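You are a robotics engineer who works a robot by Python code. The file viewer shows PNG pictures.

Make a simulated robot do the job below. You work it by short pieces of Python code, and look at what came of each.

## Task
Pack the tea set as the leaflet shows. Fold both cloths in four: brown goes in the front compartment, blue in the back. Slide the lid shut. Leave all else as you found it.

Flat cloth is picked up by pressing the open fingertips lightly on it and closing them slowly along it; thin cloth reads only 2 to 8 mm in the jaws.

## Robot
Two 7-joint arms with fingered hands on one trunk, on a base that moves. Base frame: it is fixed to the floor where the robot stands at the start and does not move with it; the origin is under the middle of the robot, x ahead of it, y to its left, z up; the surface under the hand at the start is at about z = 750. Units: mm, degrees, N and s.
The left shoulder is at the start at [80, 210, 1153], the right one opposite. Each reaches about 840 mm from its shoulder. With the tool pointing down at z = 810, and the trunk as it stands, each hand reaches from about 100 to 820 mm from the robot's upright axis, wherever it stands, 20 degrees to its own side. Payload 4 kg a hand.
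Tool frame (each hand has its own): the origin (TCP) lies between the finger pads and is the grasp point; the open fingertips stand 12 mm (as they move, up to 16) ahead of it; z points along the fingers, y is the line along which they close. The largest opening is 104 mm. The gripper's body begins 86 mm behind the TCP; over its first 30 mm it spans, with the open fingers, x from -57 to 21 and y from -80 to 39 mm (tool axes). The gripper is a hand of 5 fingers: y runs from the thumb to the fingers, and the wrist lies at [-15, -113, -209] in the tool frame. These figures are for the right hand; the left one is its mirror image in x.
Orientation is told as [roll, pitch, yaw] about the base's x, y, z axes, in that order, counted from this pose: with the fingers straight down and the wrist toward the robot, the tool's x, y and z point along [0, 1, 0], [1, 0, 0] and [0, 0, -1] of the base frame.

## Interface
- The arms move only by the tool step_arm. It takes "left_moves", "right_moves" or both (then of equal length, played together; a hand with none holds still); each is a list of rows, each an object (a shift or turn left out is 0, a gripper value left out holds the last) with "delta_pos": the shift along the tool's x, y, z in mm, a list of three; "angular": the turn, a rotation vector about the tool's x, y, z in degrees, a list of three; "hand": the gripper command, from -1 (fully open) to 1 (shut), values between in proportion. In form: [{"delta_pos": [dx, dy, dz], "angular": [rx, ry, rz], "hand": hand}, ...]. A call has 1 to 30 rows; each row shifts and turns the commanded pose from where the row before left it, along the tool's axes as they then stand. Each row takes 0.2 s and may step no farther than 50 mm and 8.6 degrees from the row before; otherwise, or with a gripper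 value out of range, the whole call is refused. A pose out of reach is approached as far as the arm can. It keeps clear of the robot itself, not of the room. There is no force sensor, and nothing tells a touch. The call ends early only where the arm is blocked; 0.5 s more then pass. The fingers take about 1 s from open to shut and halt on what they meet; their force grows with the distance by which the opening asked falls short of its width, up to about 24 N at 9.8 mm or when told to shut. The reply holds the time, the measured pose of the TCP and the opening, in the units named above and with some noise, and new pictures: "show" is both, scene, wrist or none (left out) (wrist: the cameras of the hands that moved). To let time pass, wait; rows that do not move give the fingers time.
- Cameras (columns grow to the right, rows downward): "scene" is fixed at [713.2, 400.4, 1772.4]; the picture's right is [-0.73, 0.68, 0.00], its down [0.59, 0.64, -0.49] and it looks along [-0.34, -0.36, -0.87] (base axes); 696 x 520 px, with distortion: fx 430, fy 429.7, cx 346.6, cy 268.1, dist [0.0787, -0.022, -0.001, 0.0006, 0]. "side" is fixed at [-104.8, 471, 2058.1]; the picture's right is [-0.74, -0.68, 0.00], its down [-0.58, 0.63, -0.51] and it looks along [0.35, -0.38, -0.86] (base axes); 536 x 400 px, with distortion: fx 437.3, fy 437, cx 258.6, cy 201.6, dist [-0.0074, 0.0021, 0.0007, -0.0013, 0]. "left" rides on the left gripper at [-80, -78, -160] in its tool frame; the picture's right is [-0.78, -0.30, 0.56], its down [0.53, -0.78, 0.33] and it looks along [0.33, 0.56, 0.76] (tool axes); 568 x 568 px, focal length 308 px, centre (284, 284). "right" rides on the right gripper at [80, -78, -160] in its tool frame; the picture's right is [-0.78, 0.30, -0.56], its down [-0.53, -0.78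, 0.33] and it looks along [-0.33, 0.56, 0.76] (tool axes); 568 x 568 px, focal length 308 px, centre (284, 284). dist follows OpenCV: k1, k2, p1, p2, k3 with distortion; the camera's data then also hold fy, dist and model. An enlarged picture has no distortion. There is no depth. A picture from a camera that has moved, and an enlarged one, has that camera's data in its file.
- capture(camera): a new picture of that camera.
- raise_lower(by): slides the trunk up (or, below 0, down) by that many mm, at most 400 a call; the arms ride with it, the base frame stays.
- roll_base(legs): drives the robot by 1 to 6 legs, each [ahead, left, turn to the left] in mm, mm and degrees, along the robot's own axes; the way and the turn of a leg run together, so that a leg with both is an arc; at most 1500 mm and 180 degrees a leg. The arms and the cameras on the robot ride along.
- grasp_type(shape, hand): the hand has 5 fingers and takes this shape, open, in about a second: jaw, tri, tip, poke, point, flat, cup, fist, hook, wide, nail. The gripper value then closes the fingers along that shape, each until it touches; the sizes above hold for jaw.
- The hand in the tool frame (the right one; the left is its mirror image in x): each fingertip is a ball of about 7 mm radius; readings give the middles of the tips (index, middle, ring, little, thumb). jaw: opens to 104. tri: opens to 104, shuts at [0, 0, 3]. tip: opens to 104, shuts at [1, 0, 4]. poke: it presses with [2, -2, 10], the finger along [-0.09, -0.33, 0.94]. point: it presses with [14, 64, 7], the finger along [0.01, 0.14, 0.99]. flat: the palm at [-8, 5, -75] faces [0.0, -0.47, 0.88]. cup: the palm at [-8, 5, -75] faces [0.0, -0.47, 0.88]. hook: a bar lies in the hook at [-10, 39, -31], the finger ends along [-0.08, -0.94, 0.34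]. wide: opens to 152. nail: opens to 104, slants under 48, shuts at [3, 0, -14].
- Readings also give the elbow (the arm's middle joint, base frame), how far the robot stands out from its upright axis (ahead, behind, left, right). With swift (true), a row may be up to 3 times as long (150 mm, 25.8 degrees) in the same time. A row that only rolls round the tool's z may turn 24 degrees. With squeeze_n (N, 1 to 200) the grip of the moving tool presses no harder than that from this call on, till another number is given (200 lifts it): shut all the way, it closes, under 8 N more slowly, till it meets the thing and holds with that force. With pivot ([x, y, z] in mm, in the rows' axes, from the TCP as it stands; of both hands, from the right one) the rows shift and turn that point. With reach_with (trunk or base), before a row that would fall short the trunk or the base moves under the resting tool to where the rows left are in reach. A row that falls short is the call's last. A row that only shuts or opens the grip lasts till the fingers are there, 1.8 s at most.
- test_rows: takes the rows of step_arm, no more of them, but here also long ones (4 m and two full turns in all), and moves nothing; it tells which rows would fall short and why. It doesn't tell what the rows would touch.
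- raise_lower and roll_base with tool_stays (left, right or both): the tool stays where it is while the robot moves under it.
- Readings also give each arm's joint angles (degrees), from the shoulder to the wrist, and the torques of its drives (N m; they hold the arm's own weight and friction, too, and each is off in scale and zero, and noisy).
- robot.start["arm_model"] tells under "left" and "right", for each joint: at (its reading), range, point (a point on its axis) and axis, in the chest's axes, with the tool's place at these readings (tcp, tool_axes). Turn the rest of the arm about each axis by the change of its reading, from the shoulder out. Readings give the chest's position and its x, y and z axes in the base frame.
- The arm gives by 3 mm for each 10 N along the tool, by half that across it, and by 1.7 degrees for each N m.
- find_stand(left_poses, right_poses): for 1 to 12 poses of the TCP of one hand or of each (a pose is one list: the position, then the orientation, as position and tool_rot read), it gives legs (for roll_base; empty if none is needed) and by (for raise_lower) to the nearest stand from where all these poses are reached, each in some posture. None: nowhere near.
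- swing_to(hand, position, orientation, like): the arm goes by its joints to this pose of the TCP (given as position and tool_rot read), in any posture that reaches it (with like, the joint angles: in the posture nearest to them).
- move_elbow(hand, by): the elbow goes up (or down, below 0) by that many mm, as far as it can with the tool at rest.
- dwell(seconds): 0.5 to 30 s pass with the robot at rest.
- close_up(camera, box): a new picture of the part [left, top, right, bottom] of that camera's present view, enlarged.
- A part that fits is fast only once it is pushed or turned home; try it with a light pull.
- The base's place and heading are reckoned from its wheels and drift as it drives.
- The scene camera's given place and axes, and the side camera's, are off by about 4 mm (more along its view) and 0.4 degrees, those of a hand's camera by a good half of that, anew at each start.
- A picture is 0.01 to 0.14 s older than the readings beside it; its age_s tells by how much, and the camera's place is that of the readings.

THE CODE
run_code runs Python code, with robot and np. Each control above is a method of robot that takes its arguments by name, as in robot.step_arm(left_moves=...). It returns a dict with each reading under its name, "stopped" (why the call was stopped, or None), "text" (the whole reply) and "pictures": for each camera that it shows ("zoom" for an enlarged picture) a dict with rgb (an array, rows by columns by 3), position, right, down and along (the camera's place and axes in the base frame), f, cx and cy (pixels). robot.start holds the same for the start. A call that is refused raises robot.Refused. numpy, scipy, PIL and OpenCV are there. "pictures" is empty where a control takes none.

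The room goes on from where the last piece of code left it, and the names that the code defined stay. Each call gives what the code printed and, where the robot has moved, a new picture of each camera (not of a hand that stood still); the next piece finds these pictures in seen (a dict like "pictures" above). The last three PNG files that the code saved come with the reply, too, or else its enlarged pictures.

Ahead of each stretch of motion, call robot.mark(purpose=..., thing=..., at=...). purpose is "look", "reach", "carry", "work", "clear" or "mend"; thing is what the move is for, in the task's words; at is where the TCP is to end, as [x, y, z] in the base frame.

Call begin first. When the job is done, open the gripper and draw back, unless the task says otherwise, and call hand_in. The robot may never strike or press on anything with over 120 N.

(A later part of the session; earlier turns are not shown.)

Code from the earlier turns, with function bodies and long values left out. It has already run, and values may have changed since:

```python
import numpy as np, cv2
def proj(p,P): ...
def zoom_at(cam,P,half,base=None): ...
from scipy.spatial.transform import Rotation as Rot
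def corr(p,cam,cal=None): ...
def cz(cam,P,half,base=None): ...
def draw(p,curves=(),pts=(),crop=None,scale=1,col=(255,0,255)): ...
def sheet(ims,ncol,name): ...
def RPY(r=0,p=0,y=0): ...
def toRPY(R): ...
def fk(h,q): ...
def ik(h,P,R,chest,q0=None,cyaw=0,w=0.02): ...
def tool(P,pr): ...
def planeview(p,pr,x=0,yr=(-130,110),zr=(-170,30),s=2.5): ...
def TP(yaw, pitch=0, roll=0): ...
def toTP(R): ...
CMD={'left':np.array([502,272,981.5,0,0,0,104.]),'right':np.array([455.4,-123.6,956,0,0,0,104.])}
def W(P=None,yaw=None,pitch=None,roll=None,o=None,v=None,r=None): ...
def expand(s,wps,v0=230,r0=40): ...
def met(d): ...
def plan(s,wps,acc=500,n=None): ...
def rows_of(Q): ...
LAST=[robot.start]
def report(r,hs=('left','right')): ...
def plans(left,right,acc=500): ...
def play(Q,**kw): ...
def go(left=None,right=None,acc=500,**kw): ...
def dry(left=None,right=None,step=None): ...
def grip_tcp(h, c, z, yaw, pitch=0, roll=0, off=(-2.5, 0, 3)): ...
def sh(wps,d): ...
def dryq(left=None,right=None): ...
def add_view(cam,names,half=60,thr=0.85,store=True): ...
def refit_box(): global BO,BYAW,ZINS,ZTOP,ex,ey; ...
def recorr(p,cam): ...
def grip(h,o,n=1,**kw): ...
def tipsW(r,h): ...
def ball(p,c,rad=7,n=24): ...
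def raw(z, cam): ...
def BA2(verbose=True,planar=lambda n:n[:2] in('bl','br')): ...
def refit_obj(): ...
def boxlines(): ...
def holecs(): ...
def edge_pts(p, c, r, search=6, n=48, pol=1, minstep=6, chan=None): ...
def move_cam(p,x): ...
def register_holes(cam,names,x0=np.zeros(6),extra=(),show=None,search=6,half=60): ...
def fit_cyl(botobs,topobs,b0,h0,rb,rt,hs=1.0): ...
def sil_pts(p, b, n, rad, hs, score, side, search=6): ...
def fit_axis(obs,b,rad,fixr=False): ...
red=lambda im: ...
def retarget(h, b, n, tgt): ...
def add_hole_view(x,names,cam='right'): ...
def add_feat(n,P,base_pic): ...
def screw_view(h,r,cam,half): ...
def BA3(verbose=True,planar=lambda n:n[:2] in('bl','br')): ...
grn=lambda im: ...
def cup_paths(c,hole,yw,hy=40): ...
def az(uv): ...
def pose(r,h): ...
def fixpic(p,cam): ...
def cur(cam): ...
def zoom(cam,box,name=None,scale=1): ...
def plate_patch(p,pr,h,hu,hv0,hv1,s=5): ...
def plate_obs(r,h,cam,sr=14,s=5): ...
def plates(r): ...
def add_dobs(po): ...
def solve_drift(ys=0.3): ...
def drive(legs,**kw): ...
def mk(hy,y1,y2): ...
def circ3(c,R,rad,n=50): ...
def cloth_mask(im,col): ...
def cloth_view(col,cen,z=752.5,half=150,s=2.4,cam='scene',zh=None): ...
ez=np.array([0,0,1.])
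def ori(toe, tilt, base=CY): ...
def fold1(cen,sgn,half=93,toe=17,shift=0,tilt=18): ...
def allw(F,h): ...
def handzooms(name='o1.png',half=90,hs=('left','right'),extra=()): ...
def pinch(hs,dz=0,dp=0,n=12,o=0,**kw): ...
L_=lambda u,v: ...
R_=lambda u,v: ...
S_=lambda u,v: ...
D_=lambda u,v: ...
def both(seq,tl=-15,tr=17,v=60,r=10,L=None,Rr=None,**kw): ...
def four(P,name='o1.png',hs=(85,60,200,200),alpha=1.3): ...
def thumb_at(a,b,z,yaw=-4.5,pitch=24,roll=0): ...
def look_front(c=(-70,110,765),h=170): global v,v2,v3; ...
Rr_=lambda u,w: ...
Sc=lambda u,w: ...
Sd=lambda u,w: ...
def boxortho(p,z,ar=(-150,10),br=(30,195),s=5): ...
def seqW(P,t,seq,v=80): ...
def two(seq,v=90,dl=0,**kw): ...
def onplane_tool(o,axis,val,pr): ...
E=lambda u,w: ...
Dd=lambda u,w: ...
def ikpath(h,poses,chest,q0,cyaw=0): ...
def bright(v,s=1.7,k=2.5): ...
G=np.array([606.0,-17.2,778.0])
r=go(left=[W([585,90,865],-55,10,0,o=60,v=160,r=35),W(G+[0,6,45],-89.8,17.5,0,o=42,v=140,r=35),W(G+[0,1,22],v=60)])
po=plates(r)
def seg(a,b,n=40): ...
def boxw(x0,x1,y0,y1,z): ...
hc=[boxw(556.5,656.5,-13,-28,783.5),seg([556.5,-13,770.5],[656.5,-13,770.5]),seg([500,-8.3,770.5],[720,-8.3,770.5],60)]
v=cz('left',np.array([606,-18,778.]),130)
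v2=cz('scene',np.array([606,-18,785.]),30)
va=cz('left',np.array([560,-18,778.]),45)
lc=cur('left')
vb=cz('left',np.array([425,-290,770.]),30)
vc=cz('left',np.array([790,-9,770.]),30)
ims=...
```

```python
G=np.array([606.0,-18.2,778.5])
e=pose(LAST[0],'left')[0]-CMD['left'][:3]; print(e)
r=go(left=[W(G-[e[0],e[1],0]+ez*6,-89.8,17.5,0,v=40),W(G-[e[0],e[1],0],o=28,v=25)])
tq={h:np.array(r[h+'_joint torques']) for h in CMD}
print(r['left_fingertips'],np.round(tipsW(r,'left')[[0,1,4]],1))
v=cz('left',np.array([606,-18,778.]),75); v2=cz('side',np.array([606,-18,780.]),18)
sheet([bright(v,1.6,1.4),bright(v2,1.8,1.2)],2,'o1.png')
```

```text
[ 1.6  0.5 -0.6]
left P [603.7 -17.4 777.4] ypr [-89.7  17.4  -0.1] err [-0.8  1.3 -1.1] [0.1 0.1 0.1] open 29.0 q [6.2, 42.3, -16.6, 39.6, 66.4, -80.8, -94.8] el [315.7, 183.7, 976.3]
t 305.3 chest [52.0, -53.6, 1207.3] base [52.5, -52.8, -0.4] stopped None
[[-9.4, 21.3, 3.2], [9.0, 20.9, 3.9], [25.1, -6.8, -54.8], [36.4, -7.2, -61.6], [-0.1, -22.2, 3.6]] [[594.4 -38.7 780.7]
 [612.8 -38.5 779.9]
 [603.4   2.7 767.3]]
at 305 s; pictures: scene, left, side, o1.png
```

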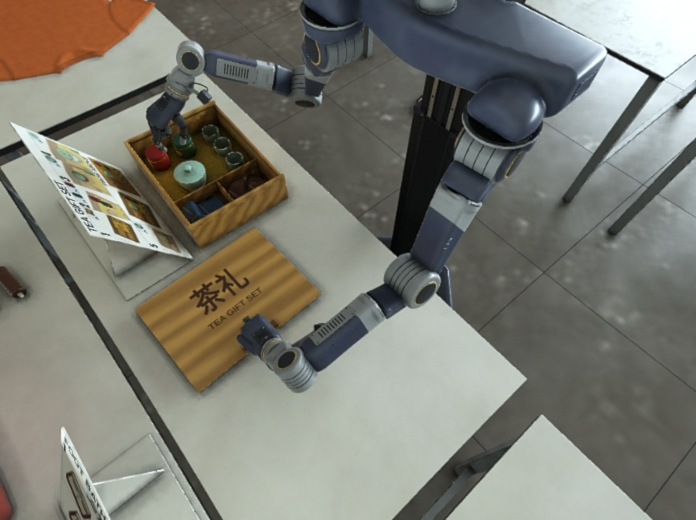

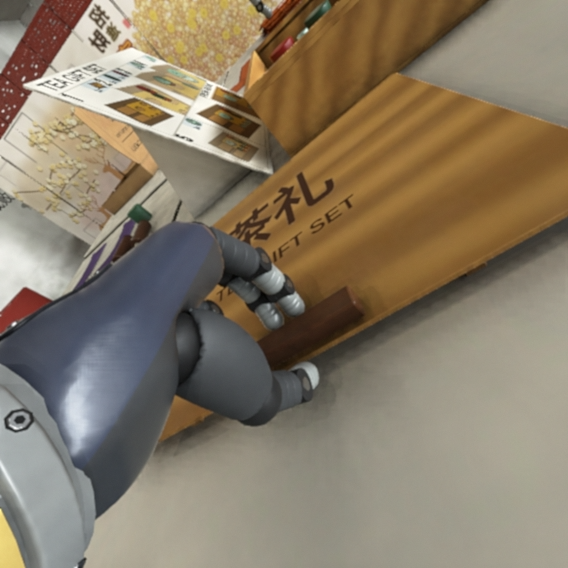

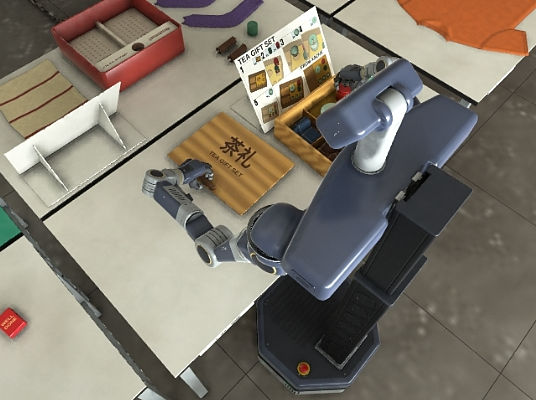

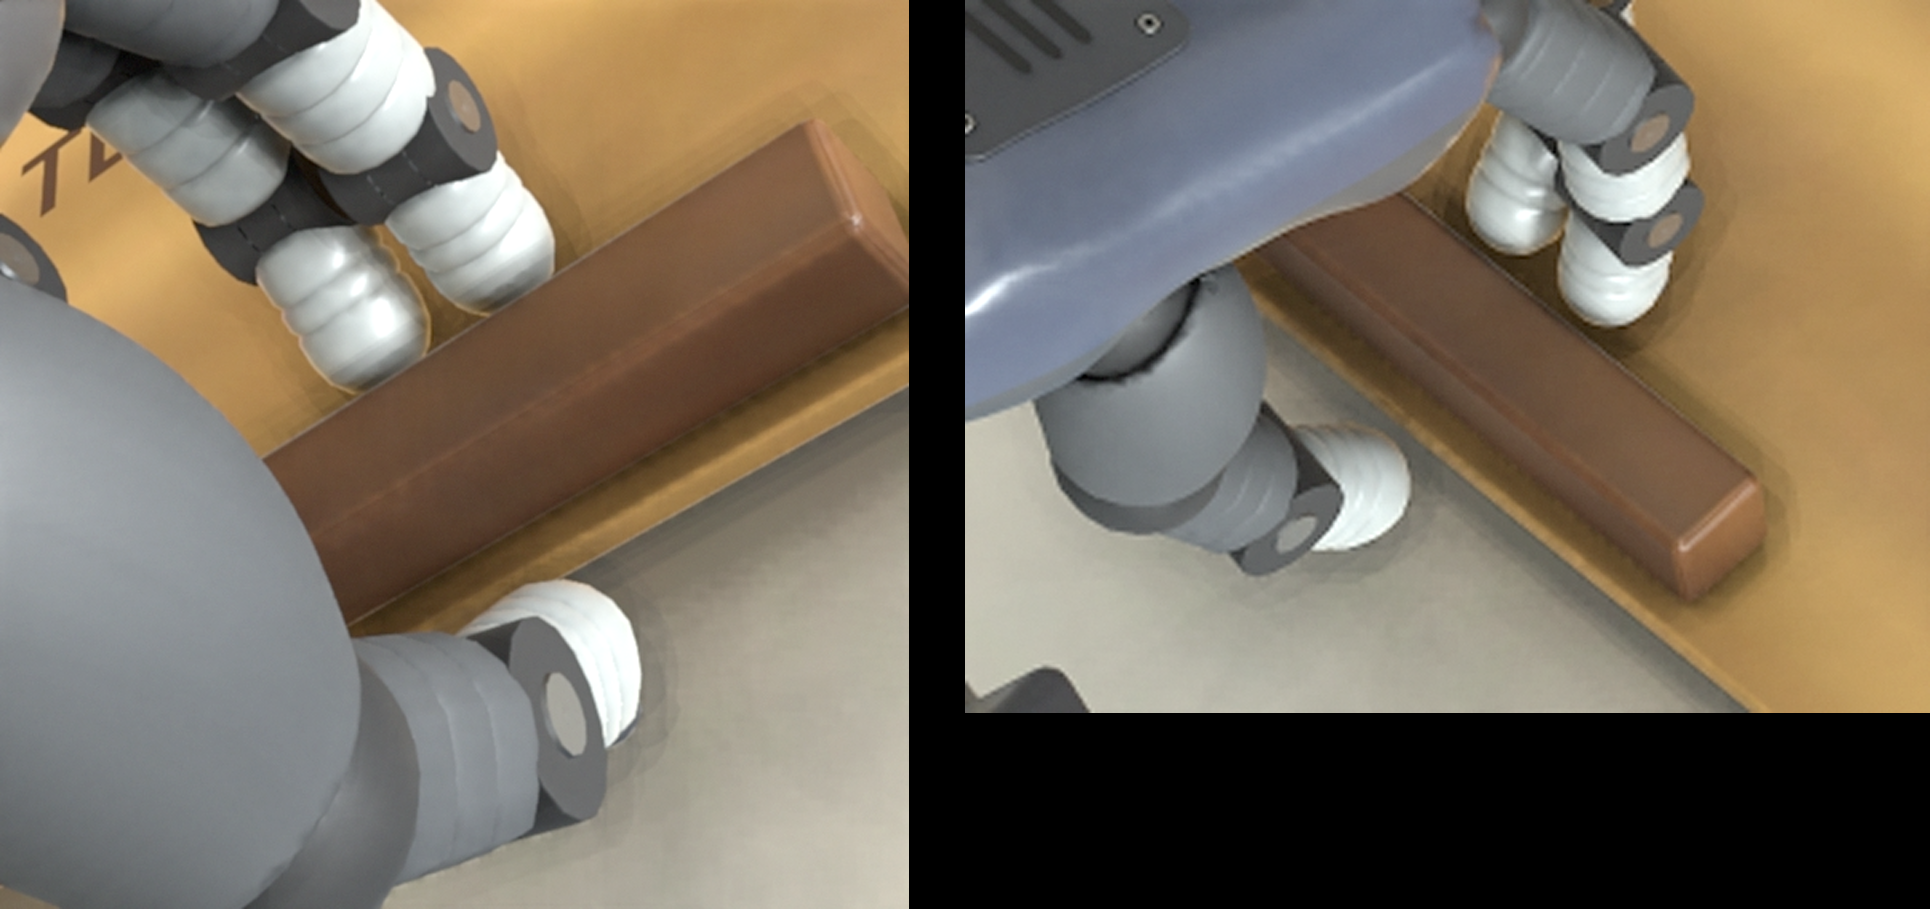

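```python
c=CMD['left'][:3].copy()
robot.mark(purpose='reach',thing='lid',at=[float(x) for x in G])
r=go(left=[W(c+[2,-0.8,1.6],-89.8,16.3,0,v=15)])
print(np.round(tipsW(r,'left')[[0,1,4]],1))
r=grip('left',0,n=3,squeeze_n=6)
print(np.round(tipsW(r,'left')[[0,1,4]],1))
v=cz('left',np.array([606,-18,778.]),75); v2=cz('side',np.array([606,-18,780.]),18)
sheet([bright(v,1.6,1.4),bright(v2,1.8,1.2)],2,'o1.png')
```

```text
left P [608.7 -18.1 780.4] ypr [-89.6  16.4   0. ] err [2.2 1.5 0.3] [-0.1 -0.   0.2] open 29.0 q [5.9, 42.9, -16.9, 39.6, 65.7, -80.5, -93.9] el [318.6, 179.5, 976.3]
t 306.3 chest [52.1, -53.7, 1207.3] base [52.5, -52.8, -0.4] stopped None
[[599.4 -39.5 783.3]
 [617.8 -39.2 782.6]
 [608.4   2.2 770.7]]
left P [608.3 -18.4 780.5] ypr [-89.6  16.3   0. ] err [1.8 1.2 0.4] [0.  0.  0.2] open 19.4 q [5.9, 42.9, -17.0, 39.7, 65.7, -80.5, -93.8] el [320.8, 179.2, 976.2]
t 307.8 chest [51.8, -54.0, 1207.3] base [52.5, -52.8, -0.4] stopped None
left [[-8.2, 15.5, 2.9], [7.1, 14.9, 2.7], [25.2, -7.0, -61.5], [36.3, -7.1, -67.4], [-0.2, -14.1, 2.1]]
[[600.2 -34.1 782.1]
 [615.5 -33.4 782.1]
 [608.   -5.4 774.5]]
at 308 s; pictures: scene, left, side, o1.png
```

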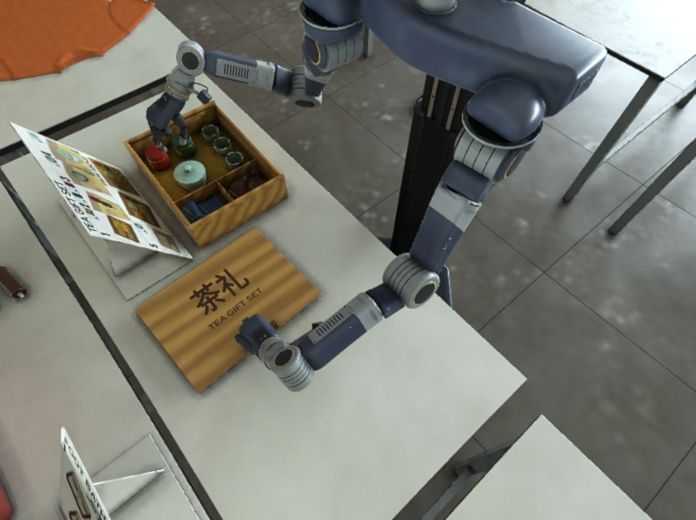

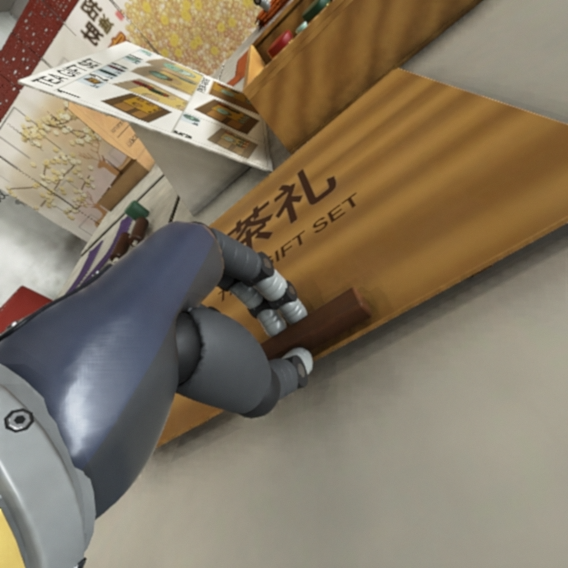

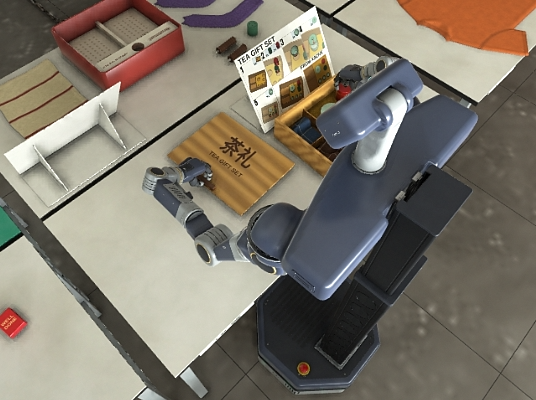

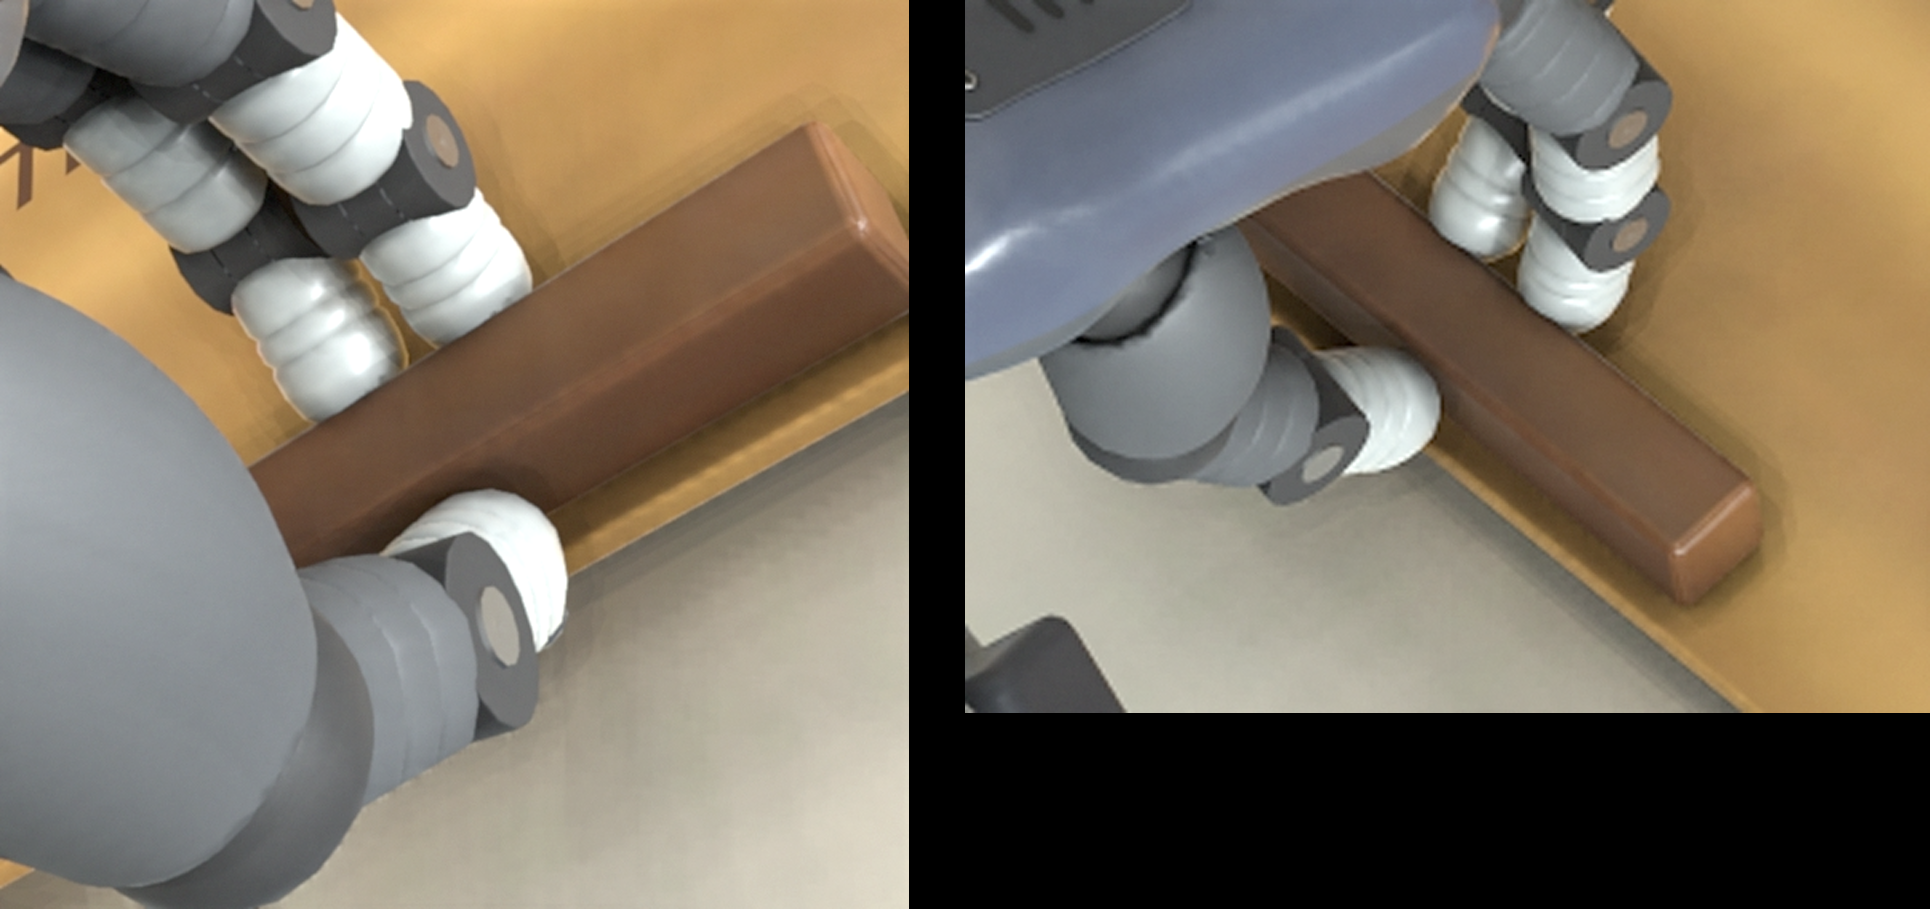

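```python
c=CMD['left'][:3].copy()
robot.mark(purpose='mend',thing='lid (set the grip lower)',at=[float(x) for x in G])
r=go(left=[W(c,o=27,v=60),W(c+[-1,0,-4],-89.8,17.5,0,v=15)]); tq={h:np.array(r[h+'_joint torques']) for h in CMD}
print(np.round(tipsW(r,'left')[[0,1,4]],1))
for k in range(3):
    r=go(left=[W(CMD['left'][:3]-ez*1.5,v=10)])
    dq=np.array(r['left_joint torques'])-tq['left']
    print(r['left_fingertips'][:2],np.round(tipsW(r,'left')[[0,1,4]],1),dq)
    if dq[3]<-0.7 or dq[1]<-1.5: break
```

```text
left P [606.8 -17.7 775.5] ypr [-90.2  17.4   0. ] err [ 1.3  1.9 -0.6] [ 0.1 -0.  -0.4] open 26.6 q [5.8, 43.1, -16.4, 37.7, 66.6, -80.6, -95.9] el [317.7, 181.0, 975.6]
t 309.5 chest [52.2, -53.6, 1207.2] base [52.5, -52.7, -0.4] stopped None
[[597.7 -37.3 777.8]
 [614.2 -37.3 778.2]
 [606.   -1.  768.1]]
left P [605.4 -19.1 774.7] ypr [-90.   17.5   0. ] err [-0.1  0.4  0.1] [-0.  -0.  -0.2] open 26.5 q [5.8, 43.0, -16.4, 37.8, 66.6, -80.5, -96.0] el [317.7, 181.0, 975.6]
t 310.1 chest [51.9, -53.5, 1207.3] base [52.5, -52.8, -0.4] stopped None
[[-9.0, 19.4, 3.7], [7.5, 19.5, 3.3]] [[596.4 -38.7 777. ]
 [612.9 -38.7 777.4]
 [604.6  -2.5 767.3]] [-0.4  0.2  0.  -0.4  0.1  0.1 -0.1]
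left P [606.4 -17.7 773.6] ypr [-90.   17.5   0. ] err [0.9 1.9 0.5] [-0.  -0.  -0.2] open 25.3 q [5.9, 43.0, -16.4, 37.6, 66.6, -80.5, -96.2] el [317.7, 181.0, 975.6]
t 310.7 chest [52.0, -53.6, 1207.3] base [52.5, -52.8, -0.4] stopped None
[[-9.0, 19.4, 3.7], [7.5, 19.5, 3.3]] [[597.4 -37.3 775.9]
 [613.9 -37.3 776.3]
 [605.6  -1.1 766.2]] [ 0.3 -0.6 -0.1 -0.  -0.1 -0.  -0.1]
left P [606.5 -17.4 773.2] ypr [-90.1  17.5   0. ] err [1.  2.2 1.6] [-0.  -0.  -0.3] open 26.8 q [5.8, 43.1, -16.3, 37.2, 66.8, -80.5, -96.5] el [317.7, 181.0, 975.6]
t 311.2 chest [51.5, -53.5, 1207.3] base [52.5, -52.8, -0.4] stopped None
[[-9.0, 19.4, 3.7], [7.5, 19.5, 3.3]] [[597.4 -37.  775.5]
 [613.9 -37.  775.9]
 [605.9  -0.6 767.4]] [-0.1 -0.7 -0.2 -1.  -0.4  0.2 -0.1]
at 311 s; pictures: scene, left, side
```

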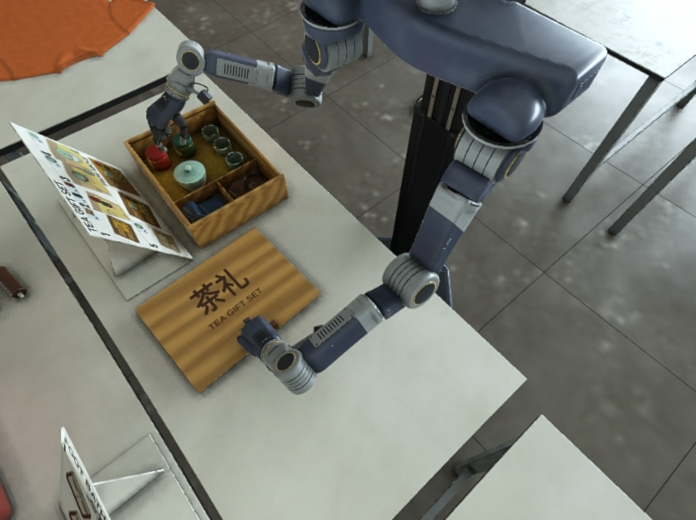

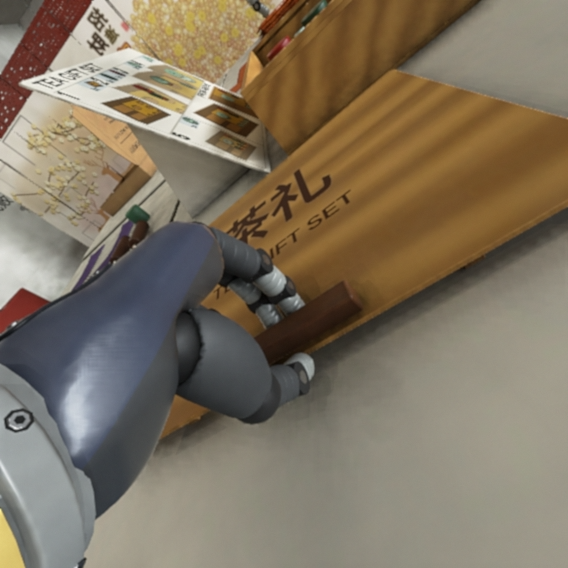

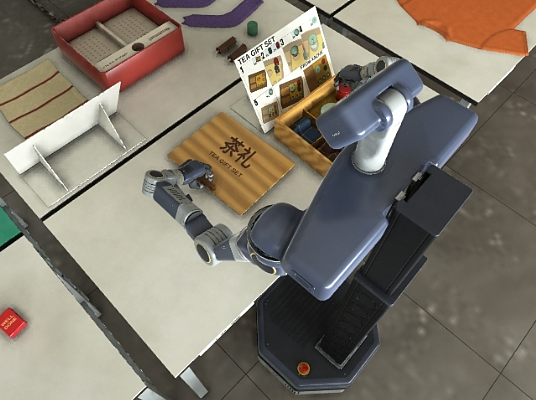

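```python
import inspect
r=LAST[0]
print(pose(r,'left')[0], tipsW(r,'left'))
vs=four([606.5,-18,775],hs=(70,50,60,200))
```

```text
[606.5 -17.4 773.2] [[597.4 -37.  775.5]
 [613.9 -37.  775.9]
 [632.5   8.6 833.9]
 [643.    9.7 837.2]
 [605.9  -0.6 767.4]]
at 311 s; pictures: o1.png
```

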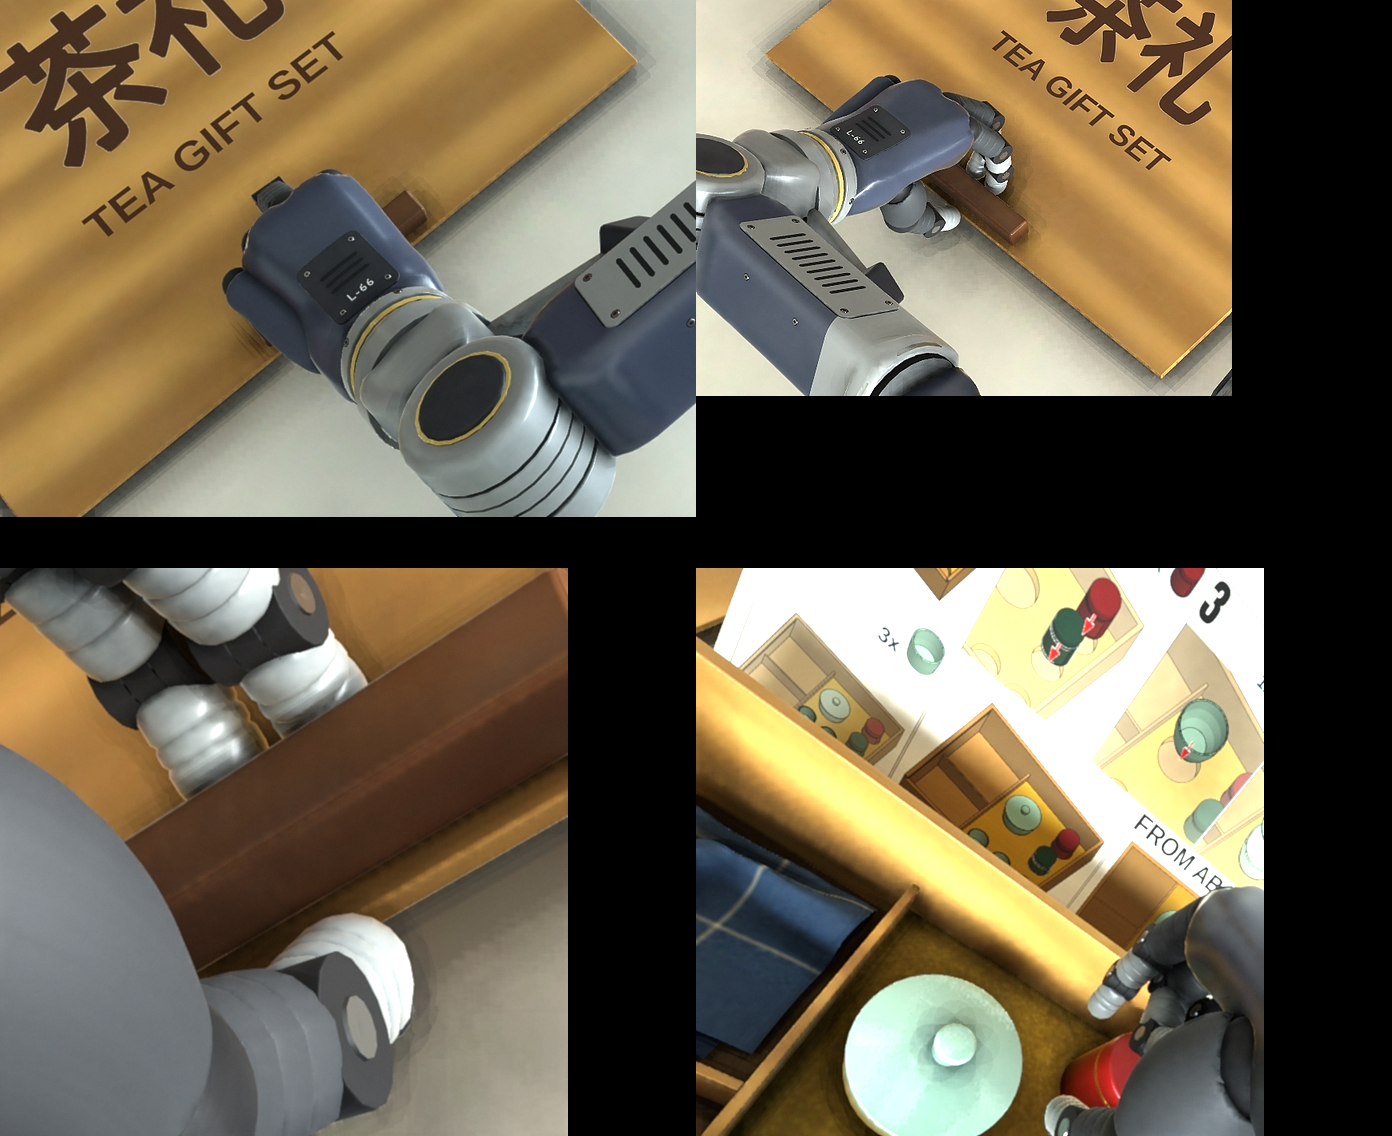

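```python
robot.mark(purpose='reach',thing='lid',at=[605.4,-19.5,773.4])
r=go(left=[W([605.4,-19.5,773.4],o=19,v=20)],squeeze_n=8)
print(tipsW(r,'left'),r['left_joint torques'])
r=grip('left',0,1,squeeze_n=200)
print(tipsW(r,'left'),r['left_joint torques'])
vs=four([606.5,-18,775],hs=(70,50,60,200))
```

```text
left P [606.7 -17.2 773.8] ypr [-90.1  17.5   0.1] err [1.3 2.3 0.4] [ 0.  -0.1 -0.3] open 21.4 q [5.9, 43.1, -16.3, 37.4, 66.7, -80.5, -96.4] el [317.7, 181.0, 975.6]
t 312.5 chest [51.6, -53.5, 1207.3] base [52.5, -52.8, -0.4] stopped None
[[597.3 -34.7 775.4]
 [615.2 -34.4 776.2]
 [631.8   8.7 830. ]
 [643.1  10.2 835.7]
 [606.8  -2.1 767.2]] [-0.58, 12.99, 0.5, 5.58, 0.69, 0.03, 0.14]
left P [606.  -16.3 774.3] ypr [-90.2  17.4   0.1] err [0.6 3.2 0.9] [ 0.1 -0.1 -0.4] open 18.1 q [5.9, 43.1, -16.3, 37.5, 66.6, -80.5, -96.3] el [317.7, 181.0, 975.6]
t 313.2 chest [51.5, -53.4, 1207.3] base [52.5, -52.7, -0.3] stopped None
left [[-9.0, 15.9, 4.3], [9.1, 16.4, 3.5], [24.4, -5.7, -64.4], [36.4, -5.6, -68.7], [-0.4, -13.6, 2.2]]
[[597.  -32.7 774.9]
 [615.1 -33.  775.9]
 [630.4   8.3 834.1]
 [642.4   9.5 838.2]
 [605.7  -4.  768.1]] [-0.58, 12.67, 0.39, 5.55, 0.67, 0.01, 0.13]
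at 313 s; pictures: scene, left, side, o1.png
```

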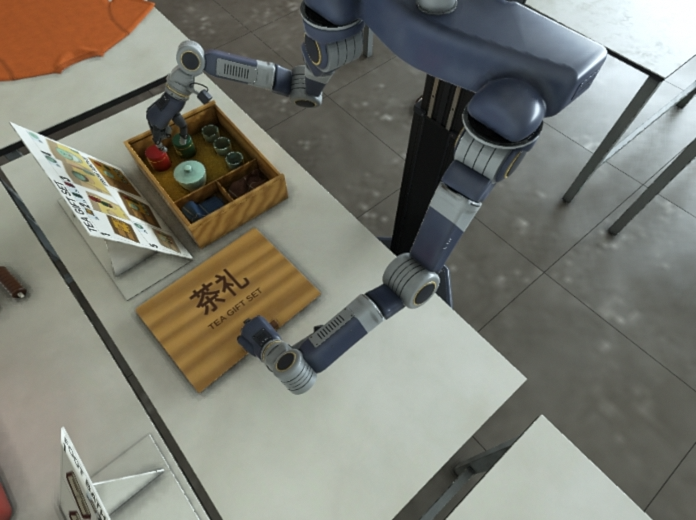

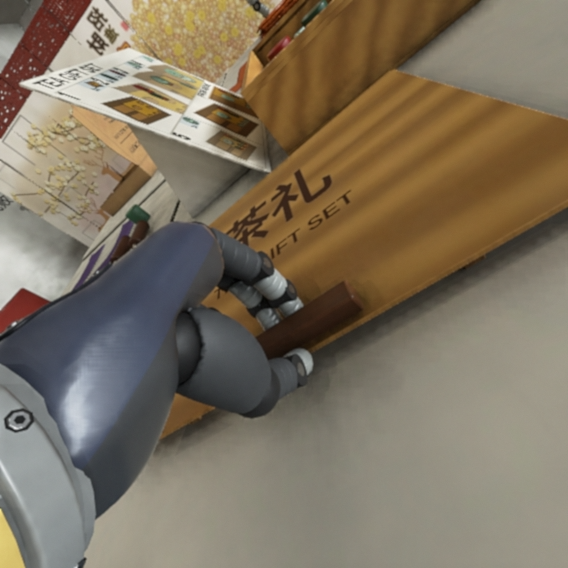

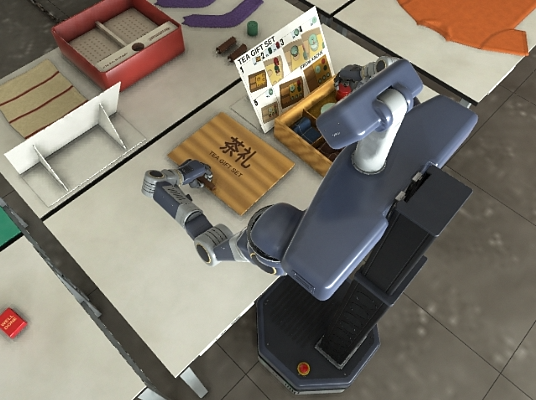

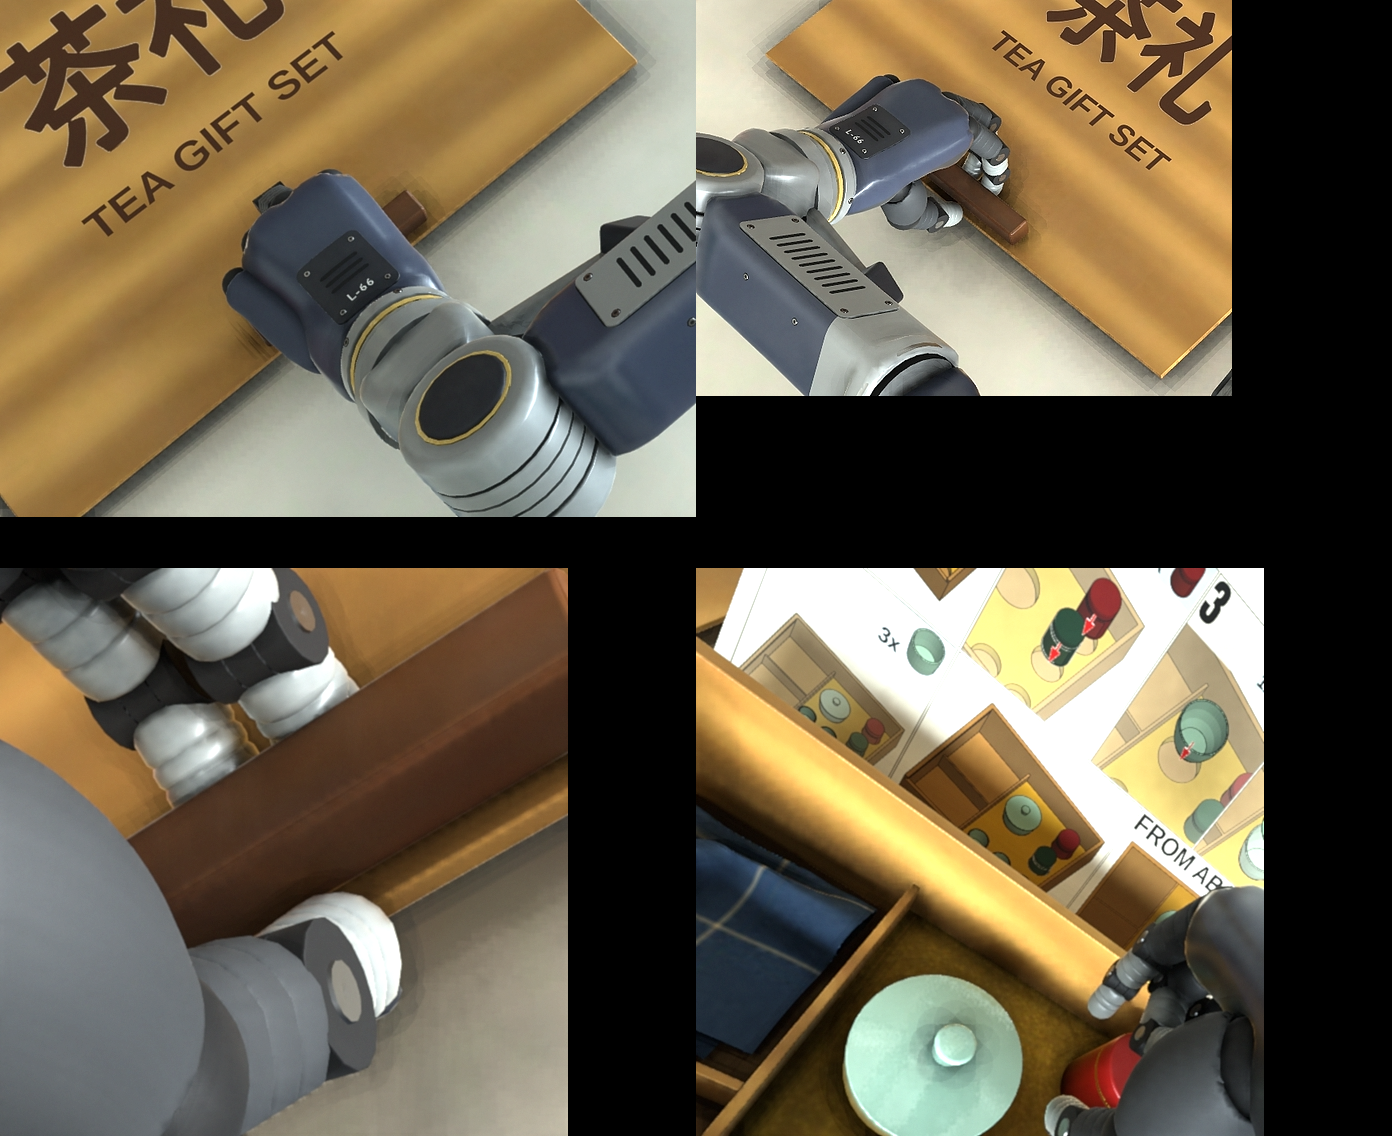

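```python
lid0=cur('left'); rl0=r
robot.mark(purpose='carry',thing='lid',at=[605.4,-17.5,795])
r=go(left=[W([605.4,-17.5,795],pitch=21.5,v=35)])
print(tipsW(r,'left'),r['left_fingertips'],r['left_joint torques'])
lid1=cur('left')
sheet([lid0['rgb'],lid1['rgb']],2,'o1.png')
```

```text
left P [605.  -16.  794.9] ypr [-89.9  21.3   0.1] err [-0.4  1.5 -0.1] [ 0.2 -0.1 -0.1] open 13.5 q [7.1, 42.3, -14.7, 40.2, 68.8, -83.3, -96.0] el [315.0, 181.9, 973.9]
t 314.5 chest [52.3, -53.7, 1207.2] base [52.5, -52.8, -0.4] stopped None
[[596.9 -28.5 795.6]
 [614.7 -30.8 796.4]
 [629.6  11.8 853.7]
 [641.9  14.6 858.2]
 [608.2  -5.5 790.5]] [[-8.2, 11.9, 3.9], [9.6, 14.4, 4.0], [24.7, -4.5, -64.8], [37.0, -5.5, -70.0], [3.2, -11.4, 0.3]] [-0.11, 14.86, 1.76, 6.72, 2.06, -0.3, 0.13]
at 315 s; pictures: scene, left, side, o1.png
```

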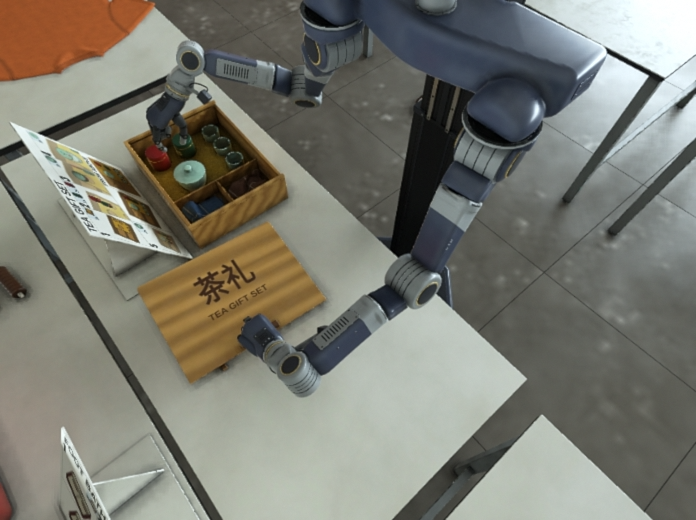

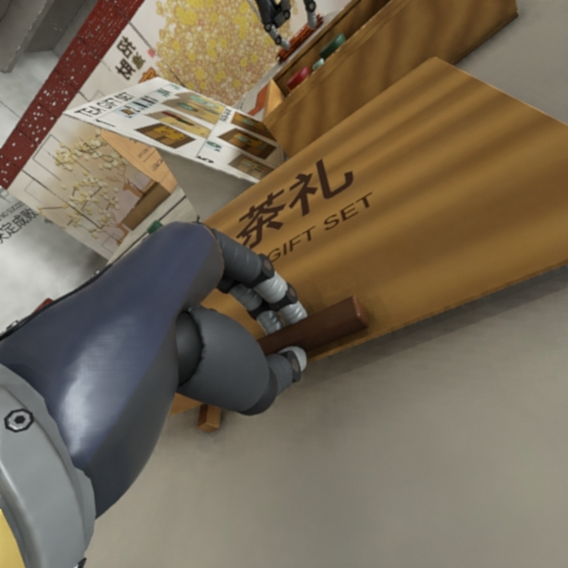

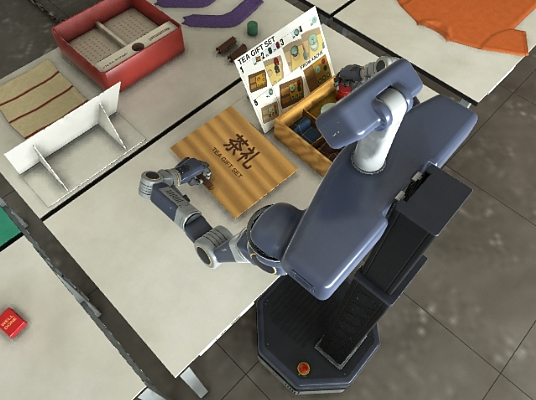

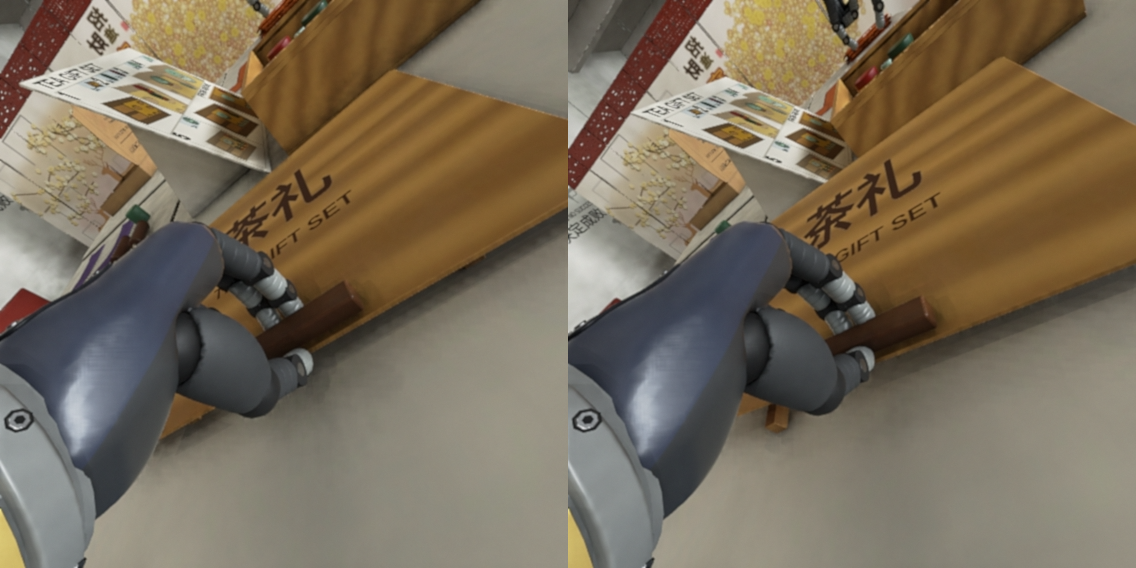

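```python
vs={c:cz(c,[600,-150,785],h) for c,h in (('scene',130),('side',95))}
vs['left']=cz('left',[606,-18,793],60)
sheet([cv2.convertScaleAbs(v['rgb'],alpha=1.3) for v in vs.values()],2,'o1.png')
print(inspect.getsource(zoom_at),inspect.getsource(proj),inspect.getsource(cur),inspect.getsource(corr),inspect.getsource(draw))
```

```text
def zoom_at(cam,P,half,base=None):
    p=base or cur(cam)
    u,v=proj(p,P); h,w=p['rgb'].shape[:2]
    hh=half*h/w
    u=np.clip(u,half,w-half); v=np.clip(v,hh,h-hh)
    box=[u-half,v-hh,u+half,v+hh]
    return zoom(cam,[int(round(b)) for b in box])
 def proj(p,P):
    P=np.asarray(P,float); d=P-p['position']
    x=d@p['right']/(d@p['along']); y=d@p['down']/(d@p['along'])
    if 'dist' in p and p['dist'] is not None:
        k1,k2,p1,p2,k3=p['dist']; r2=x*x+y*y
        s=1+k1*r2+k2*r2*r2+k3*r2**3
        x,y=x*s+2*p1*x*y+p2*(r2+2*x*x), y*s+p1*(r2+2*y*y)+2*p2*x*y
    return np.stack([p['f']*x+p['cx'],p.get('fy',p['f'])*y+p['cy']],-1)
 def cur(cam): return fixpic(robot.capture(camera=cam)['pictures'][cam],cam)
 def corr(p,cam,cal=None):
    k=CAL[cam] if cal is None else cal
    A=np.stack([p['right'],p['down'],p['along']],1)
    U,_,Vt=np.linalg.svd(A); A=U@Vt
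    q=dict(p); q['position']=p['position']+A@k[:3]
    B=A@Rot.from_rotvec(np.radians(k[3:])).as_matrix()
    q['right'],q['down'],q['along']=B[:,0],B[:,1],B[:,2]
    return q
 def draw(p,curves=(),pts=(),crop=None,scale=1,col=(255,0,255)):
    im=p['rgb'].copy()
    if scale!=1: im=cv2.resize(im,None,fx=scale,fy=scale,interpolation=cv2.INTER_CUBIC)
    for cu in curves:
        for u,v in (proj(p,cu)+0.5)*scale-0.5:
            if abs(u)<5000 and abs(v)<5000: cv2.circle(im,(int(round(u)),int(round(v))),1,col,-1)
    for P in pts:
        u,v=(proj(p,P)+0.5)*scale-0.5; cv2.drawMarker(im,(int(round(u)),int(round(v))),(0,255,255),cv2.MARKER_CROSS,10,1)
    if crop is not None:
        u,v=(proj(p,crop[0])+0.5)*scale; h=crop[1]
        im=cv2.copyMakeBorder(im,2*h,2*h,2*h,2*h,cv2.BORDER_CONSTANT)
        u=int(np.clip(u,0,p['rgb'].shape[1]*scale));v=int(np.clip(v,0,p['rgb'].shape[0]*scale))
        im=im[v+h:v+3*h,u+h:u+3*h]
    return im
at 315 s; pictures: o1.png
```

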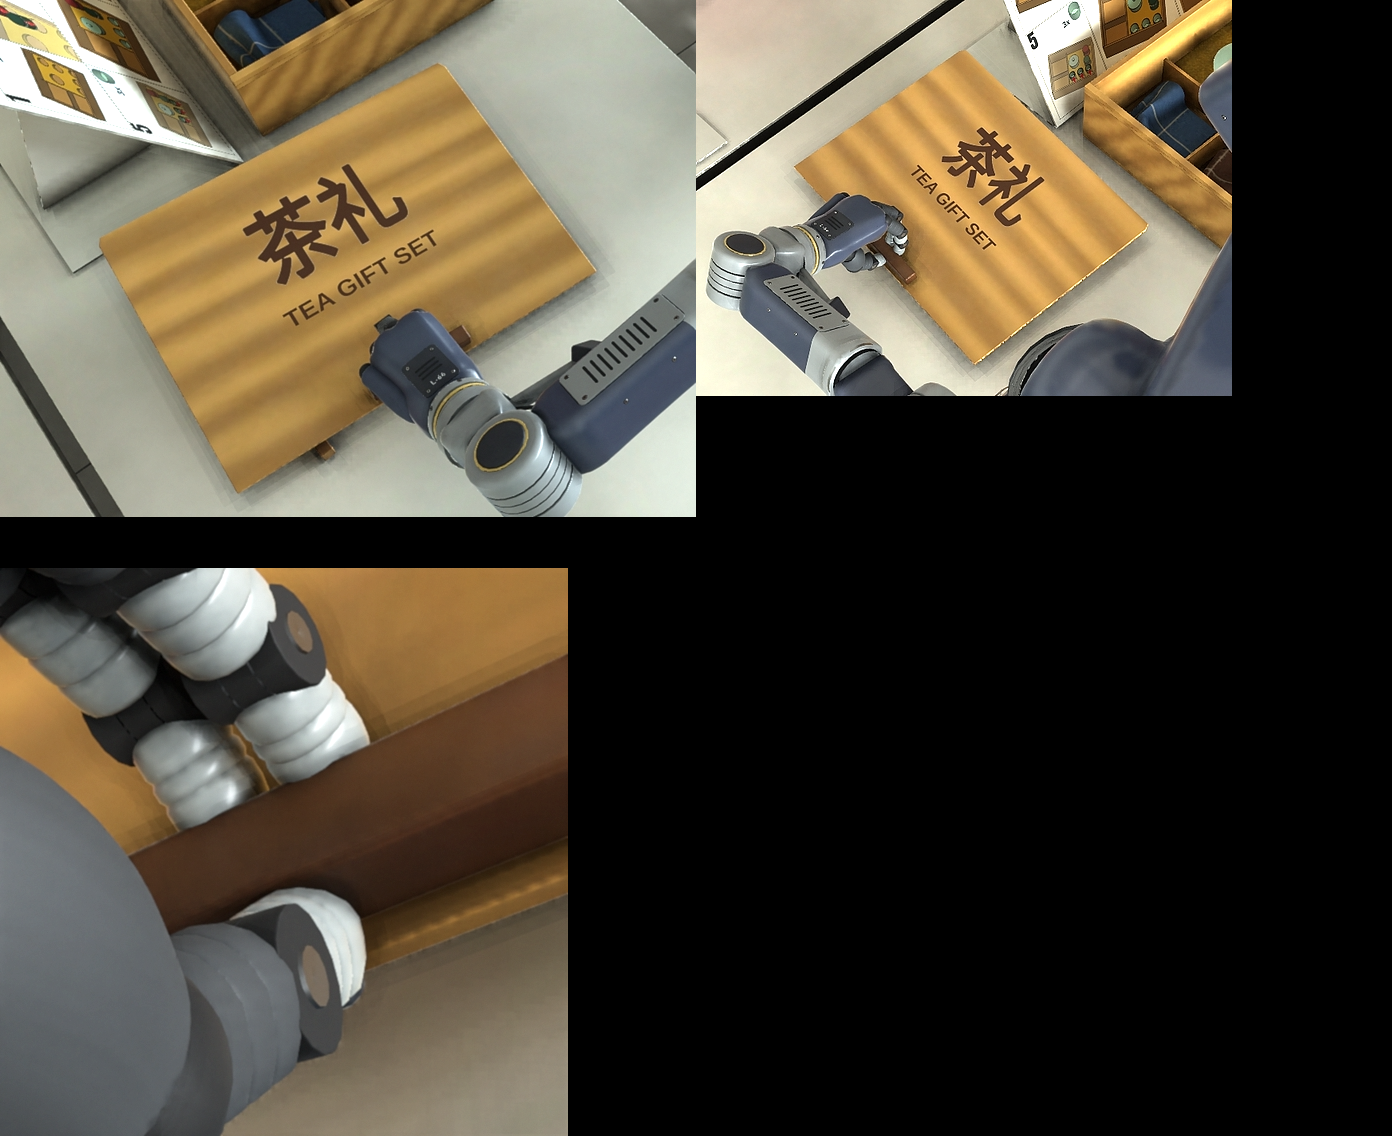

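```python
from scipy.optimize import least_squares
from scipy.ndimage import map_coordinates, gaussian_filter
LW,LL=186.0,285.2
def lidR(x):  # x=[ox,oy,oz,yaw,pitch(up +),roll(left side up +)]
    return Rot.from_euler('z',x[3],degrees=True).as_matrix()@Rot.from_euler('y',-x[4],degrees=True).as_matrix()@Rot.from_euler('x',x[5],degrees=True).as_matrix()
def l2w(x,p): return np.asarray(x[:3])+np.asarray(p,float)@lidR(x).T
LC=dict(RL=[0,LW,0],RR=[0,-LW,0],FL=[LL,LW,0],FR=[LL,-LW,0])
def fitlid(obs,x0):
    f=lambda x:np.concatenate([(proj(p,l2w(x,LC[k] if isinstance(k,str) else k))-[u,v])/p['f']*np.linalg.norm(p['position']-x[:3]) for p,k,u,v in obs])
    s=least_squares(f,x0); print('res mm',np.round(s.fun,1)); return s.x
sc,sd=vs['scene'],vs['side']
obs=[(sc,'RR',596,270),(sc,'RL',238,492),(sc,'FR',443,61),(sc,'FL',97,240),(sd,'RL',794.5-696,166),(sd,'RR',975-696,363),(sd,'FL',965-696,48),(sd,'FR',1149-696,228)]
X=fitlid(obs,np.array([606,-8,790,-98,0,0.]))
print(X,{k:l2w(X,v).round(1) for k,v in LC.items()})
def lidlines(x):
    c=[[0,LW,0],[LL-8,LW,0],[LL,LW-5,0],[LL,-LW+5,0],[LL-8,-LW,0],[0,-LW,0],[0,LW,0]]
    L=[seg(l2w(x,a),l2w(x,b),max(3,int(np.linalg.norm(np.subtract(a,b))/6))) for a,b in zip(c[:-1],c[1:])]
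    h=[[4.7,50,13],[19.7,50,13],[19.7,-50,13],[4.7,-50,13],[4.7,50,13]]
    return L+[seg(l2w(x,a),l2w(x,b),max(3,int(np.linalg.norm(np.subtract(a,b))/3))) for a,b in zip(h[:-1],h[1:])]
lp=corr(cur('left'),'left')
sheet([draw(sc,lidlines(X)),draw(sd,lidlines(X)),draw(lp,lidlines(X)),draw(vs['left'],lidlines(X))],2,'o1.png')
```

```text
res mm [ 0.6  0.2 -0.8 -0.4 -0.7  0.6  0.  -0.7 -0.6 -0.  -0.6  0.9 -0.6  1.3  1.6 -1.2]
[607.8  -6.2 784.8 -97.2   4.    2.8] {'RL': array([792.2, -28.7, 793.9]), 'RR': array([423.4,  16.4, 775.6]), 'FL': array([ 756.7, -311. ,  813.8]), 'FR': array([ 387.9, -265.9,  795.5])}
at 315 s; pictures: o1.png
```

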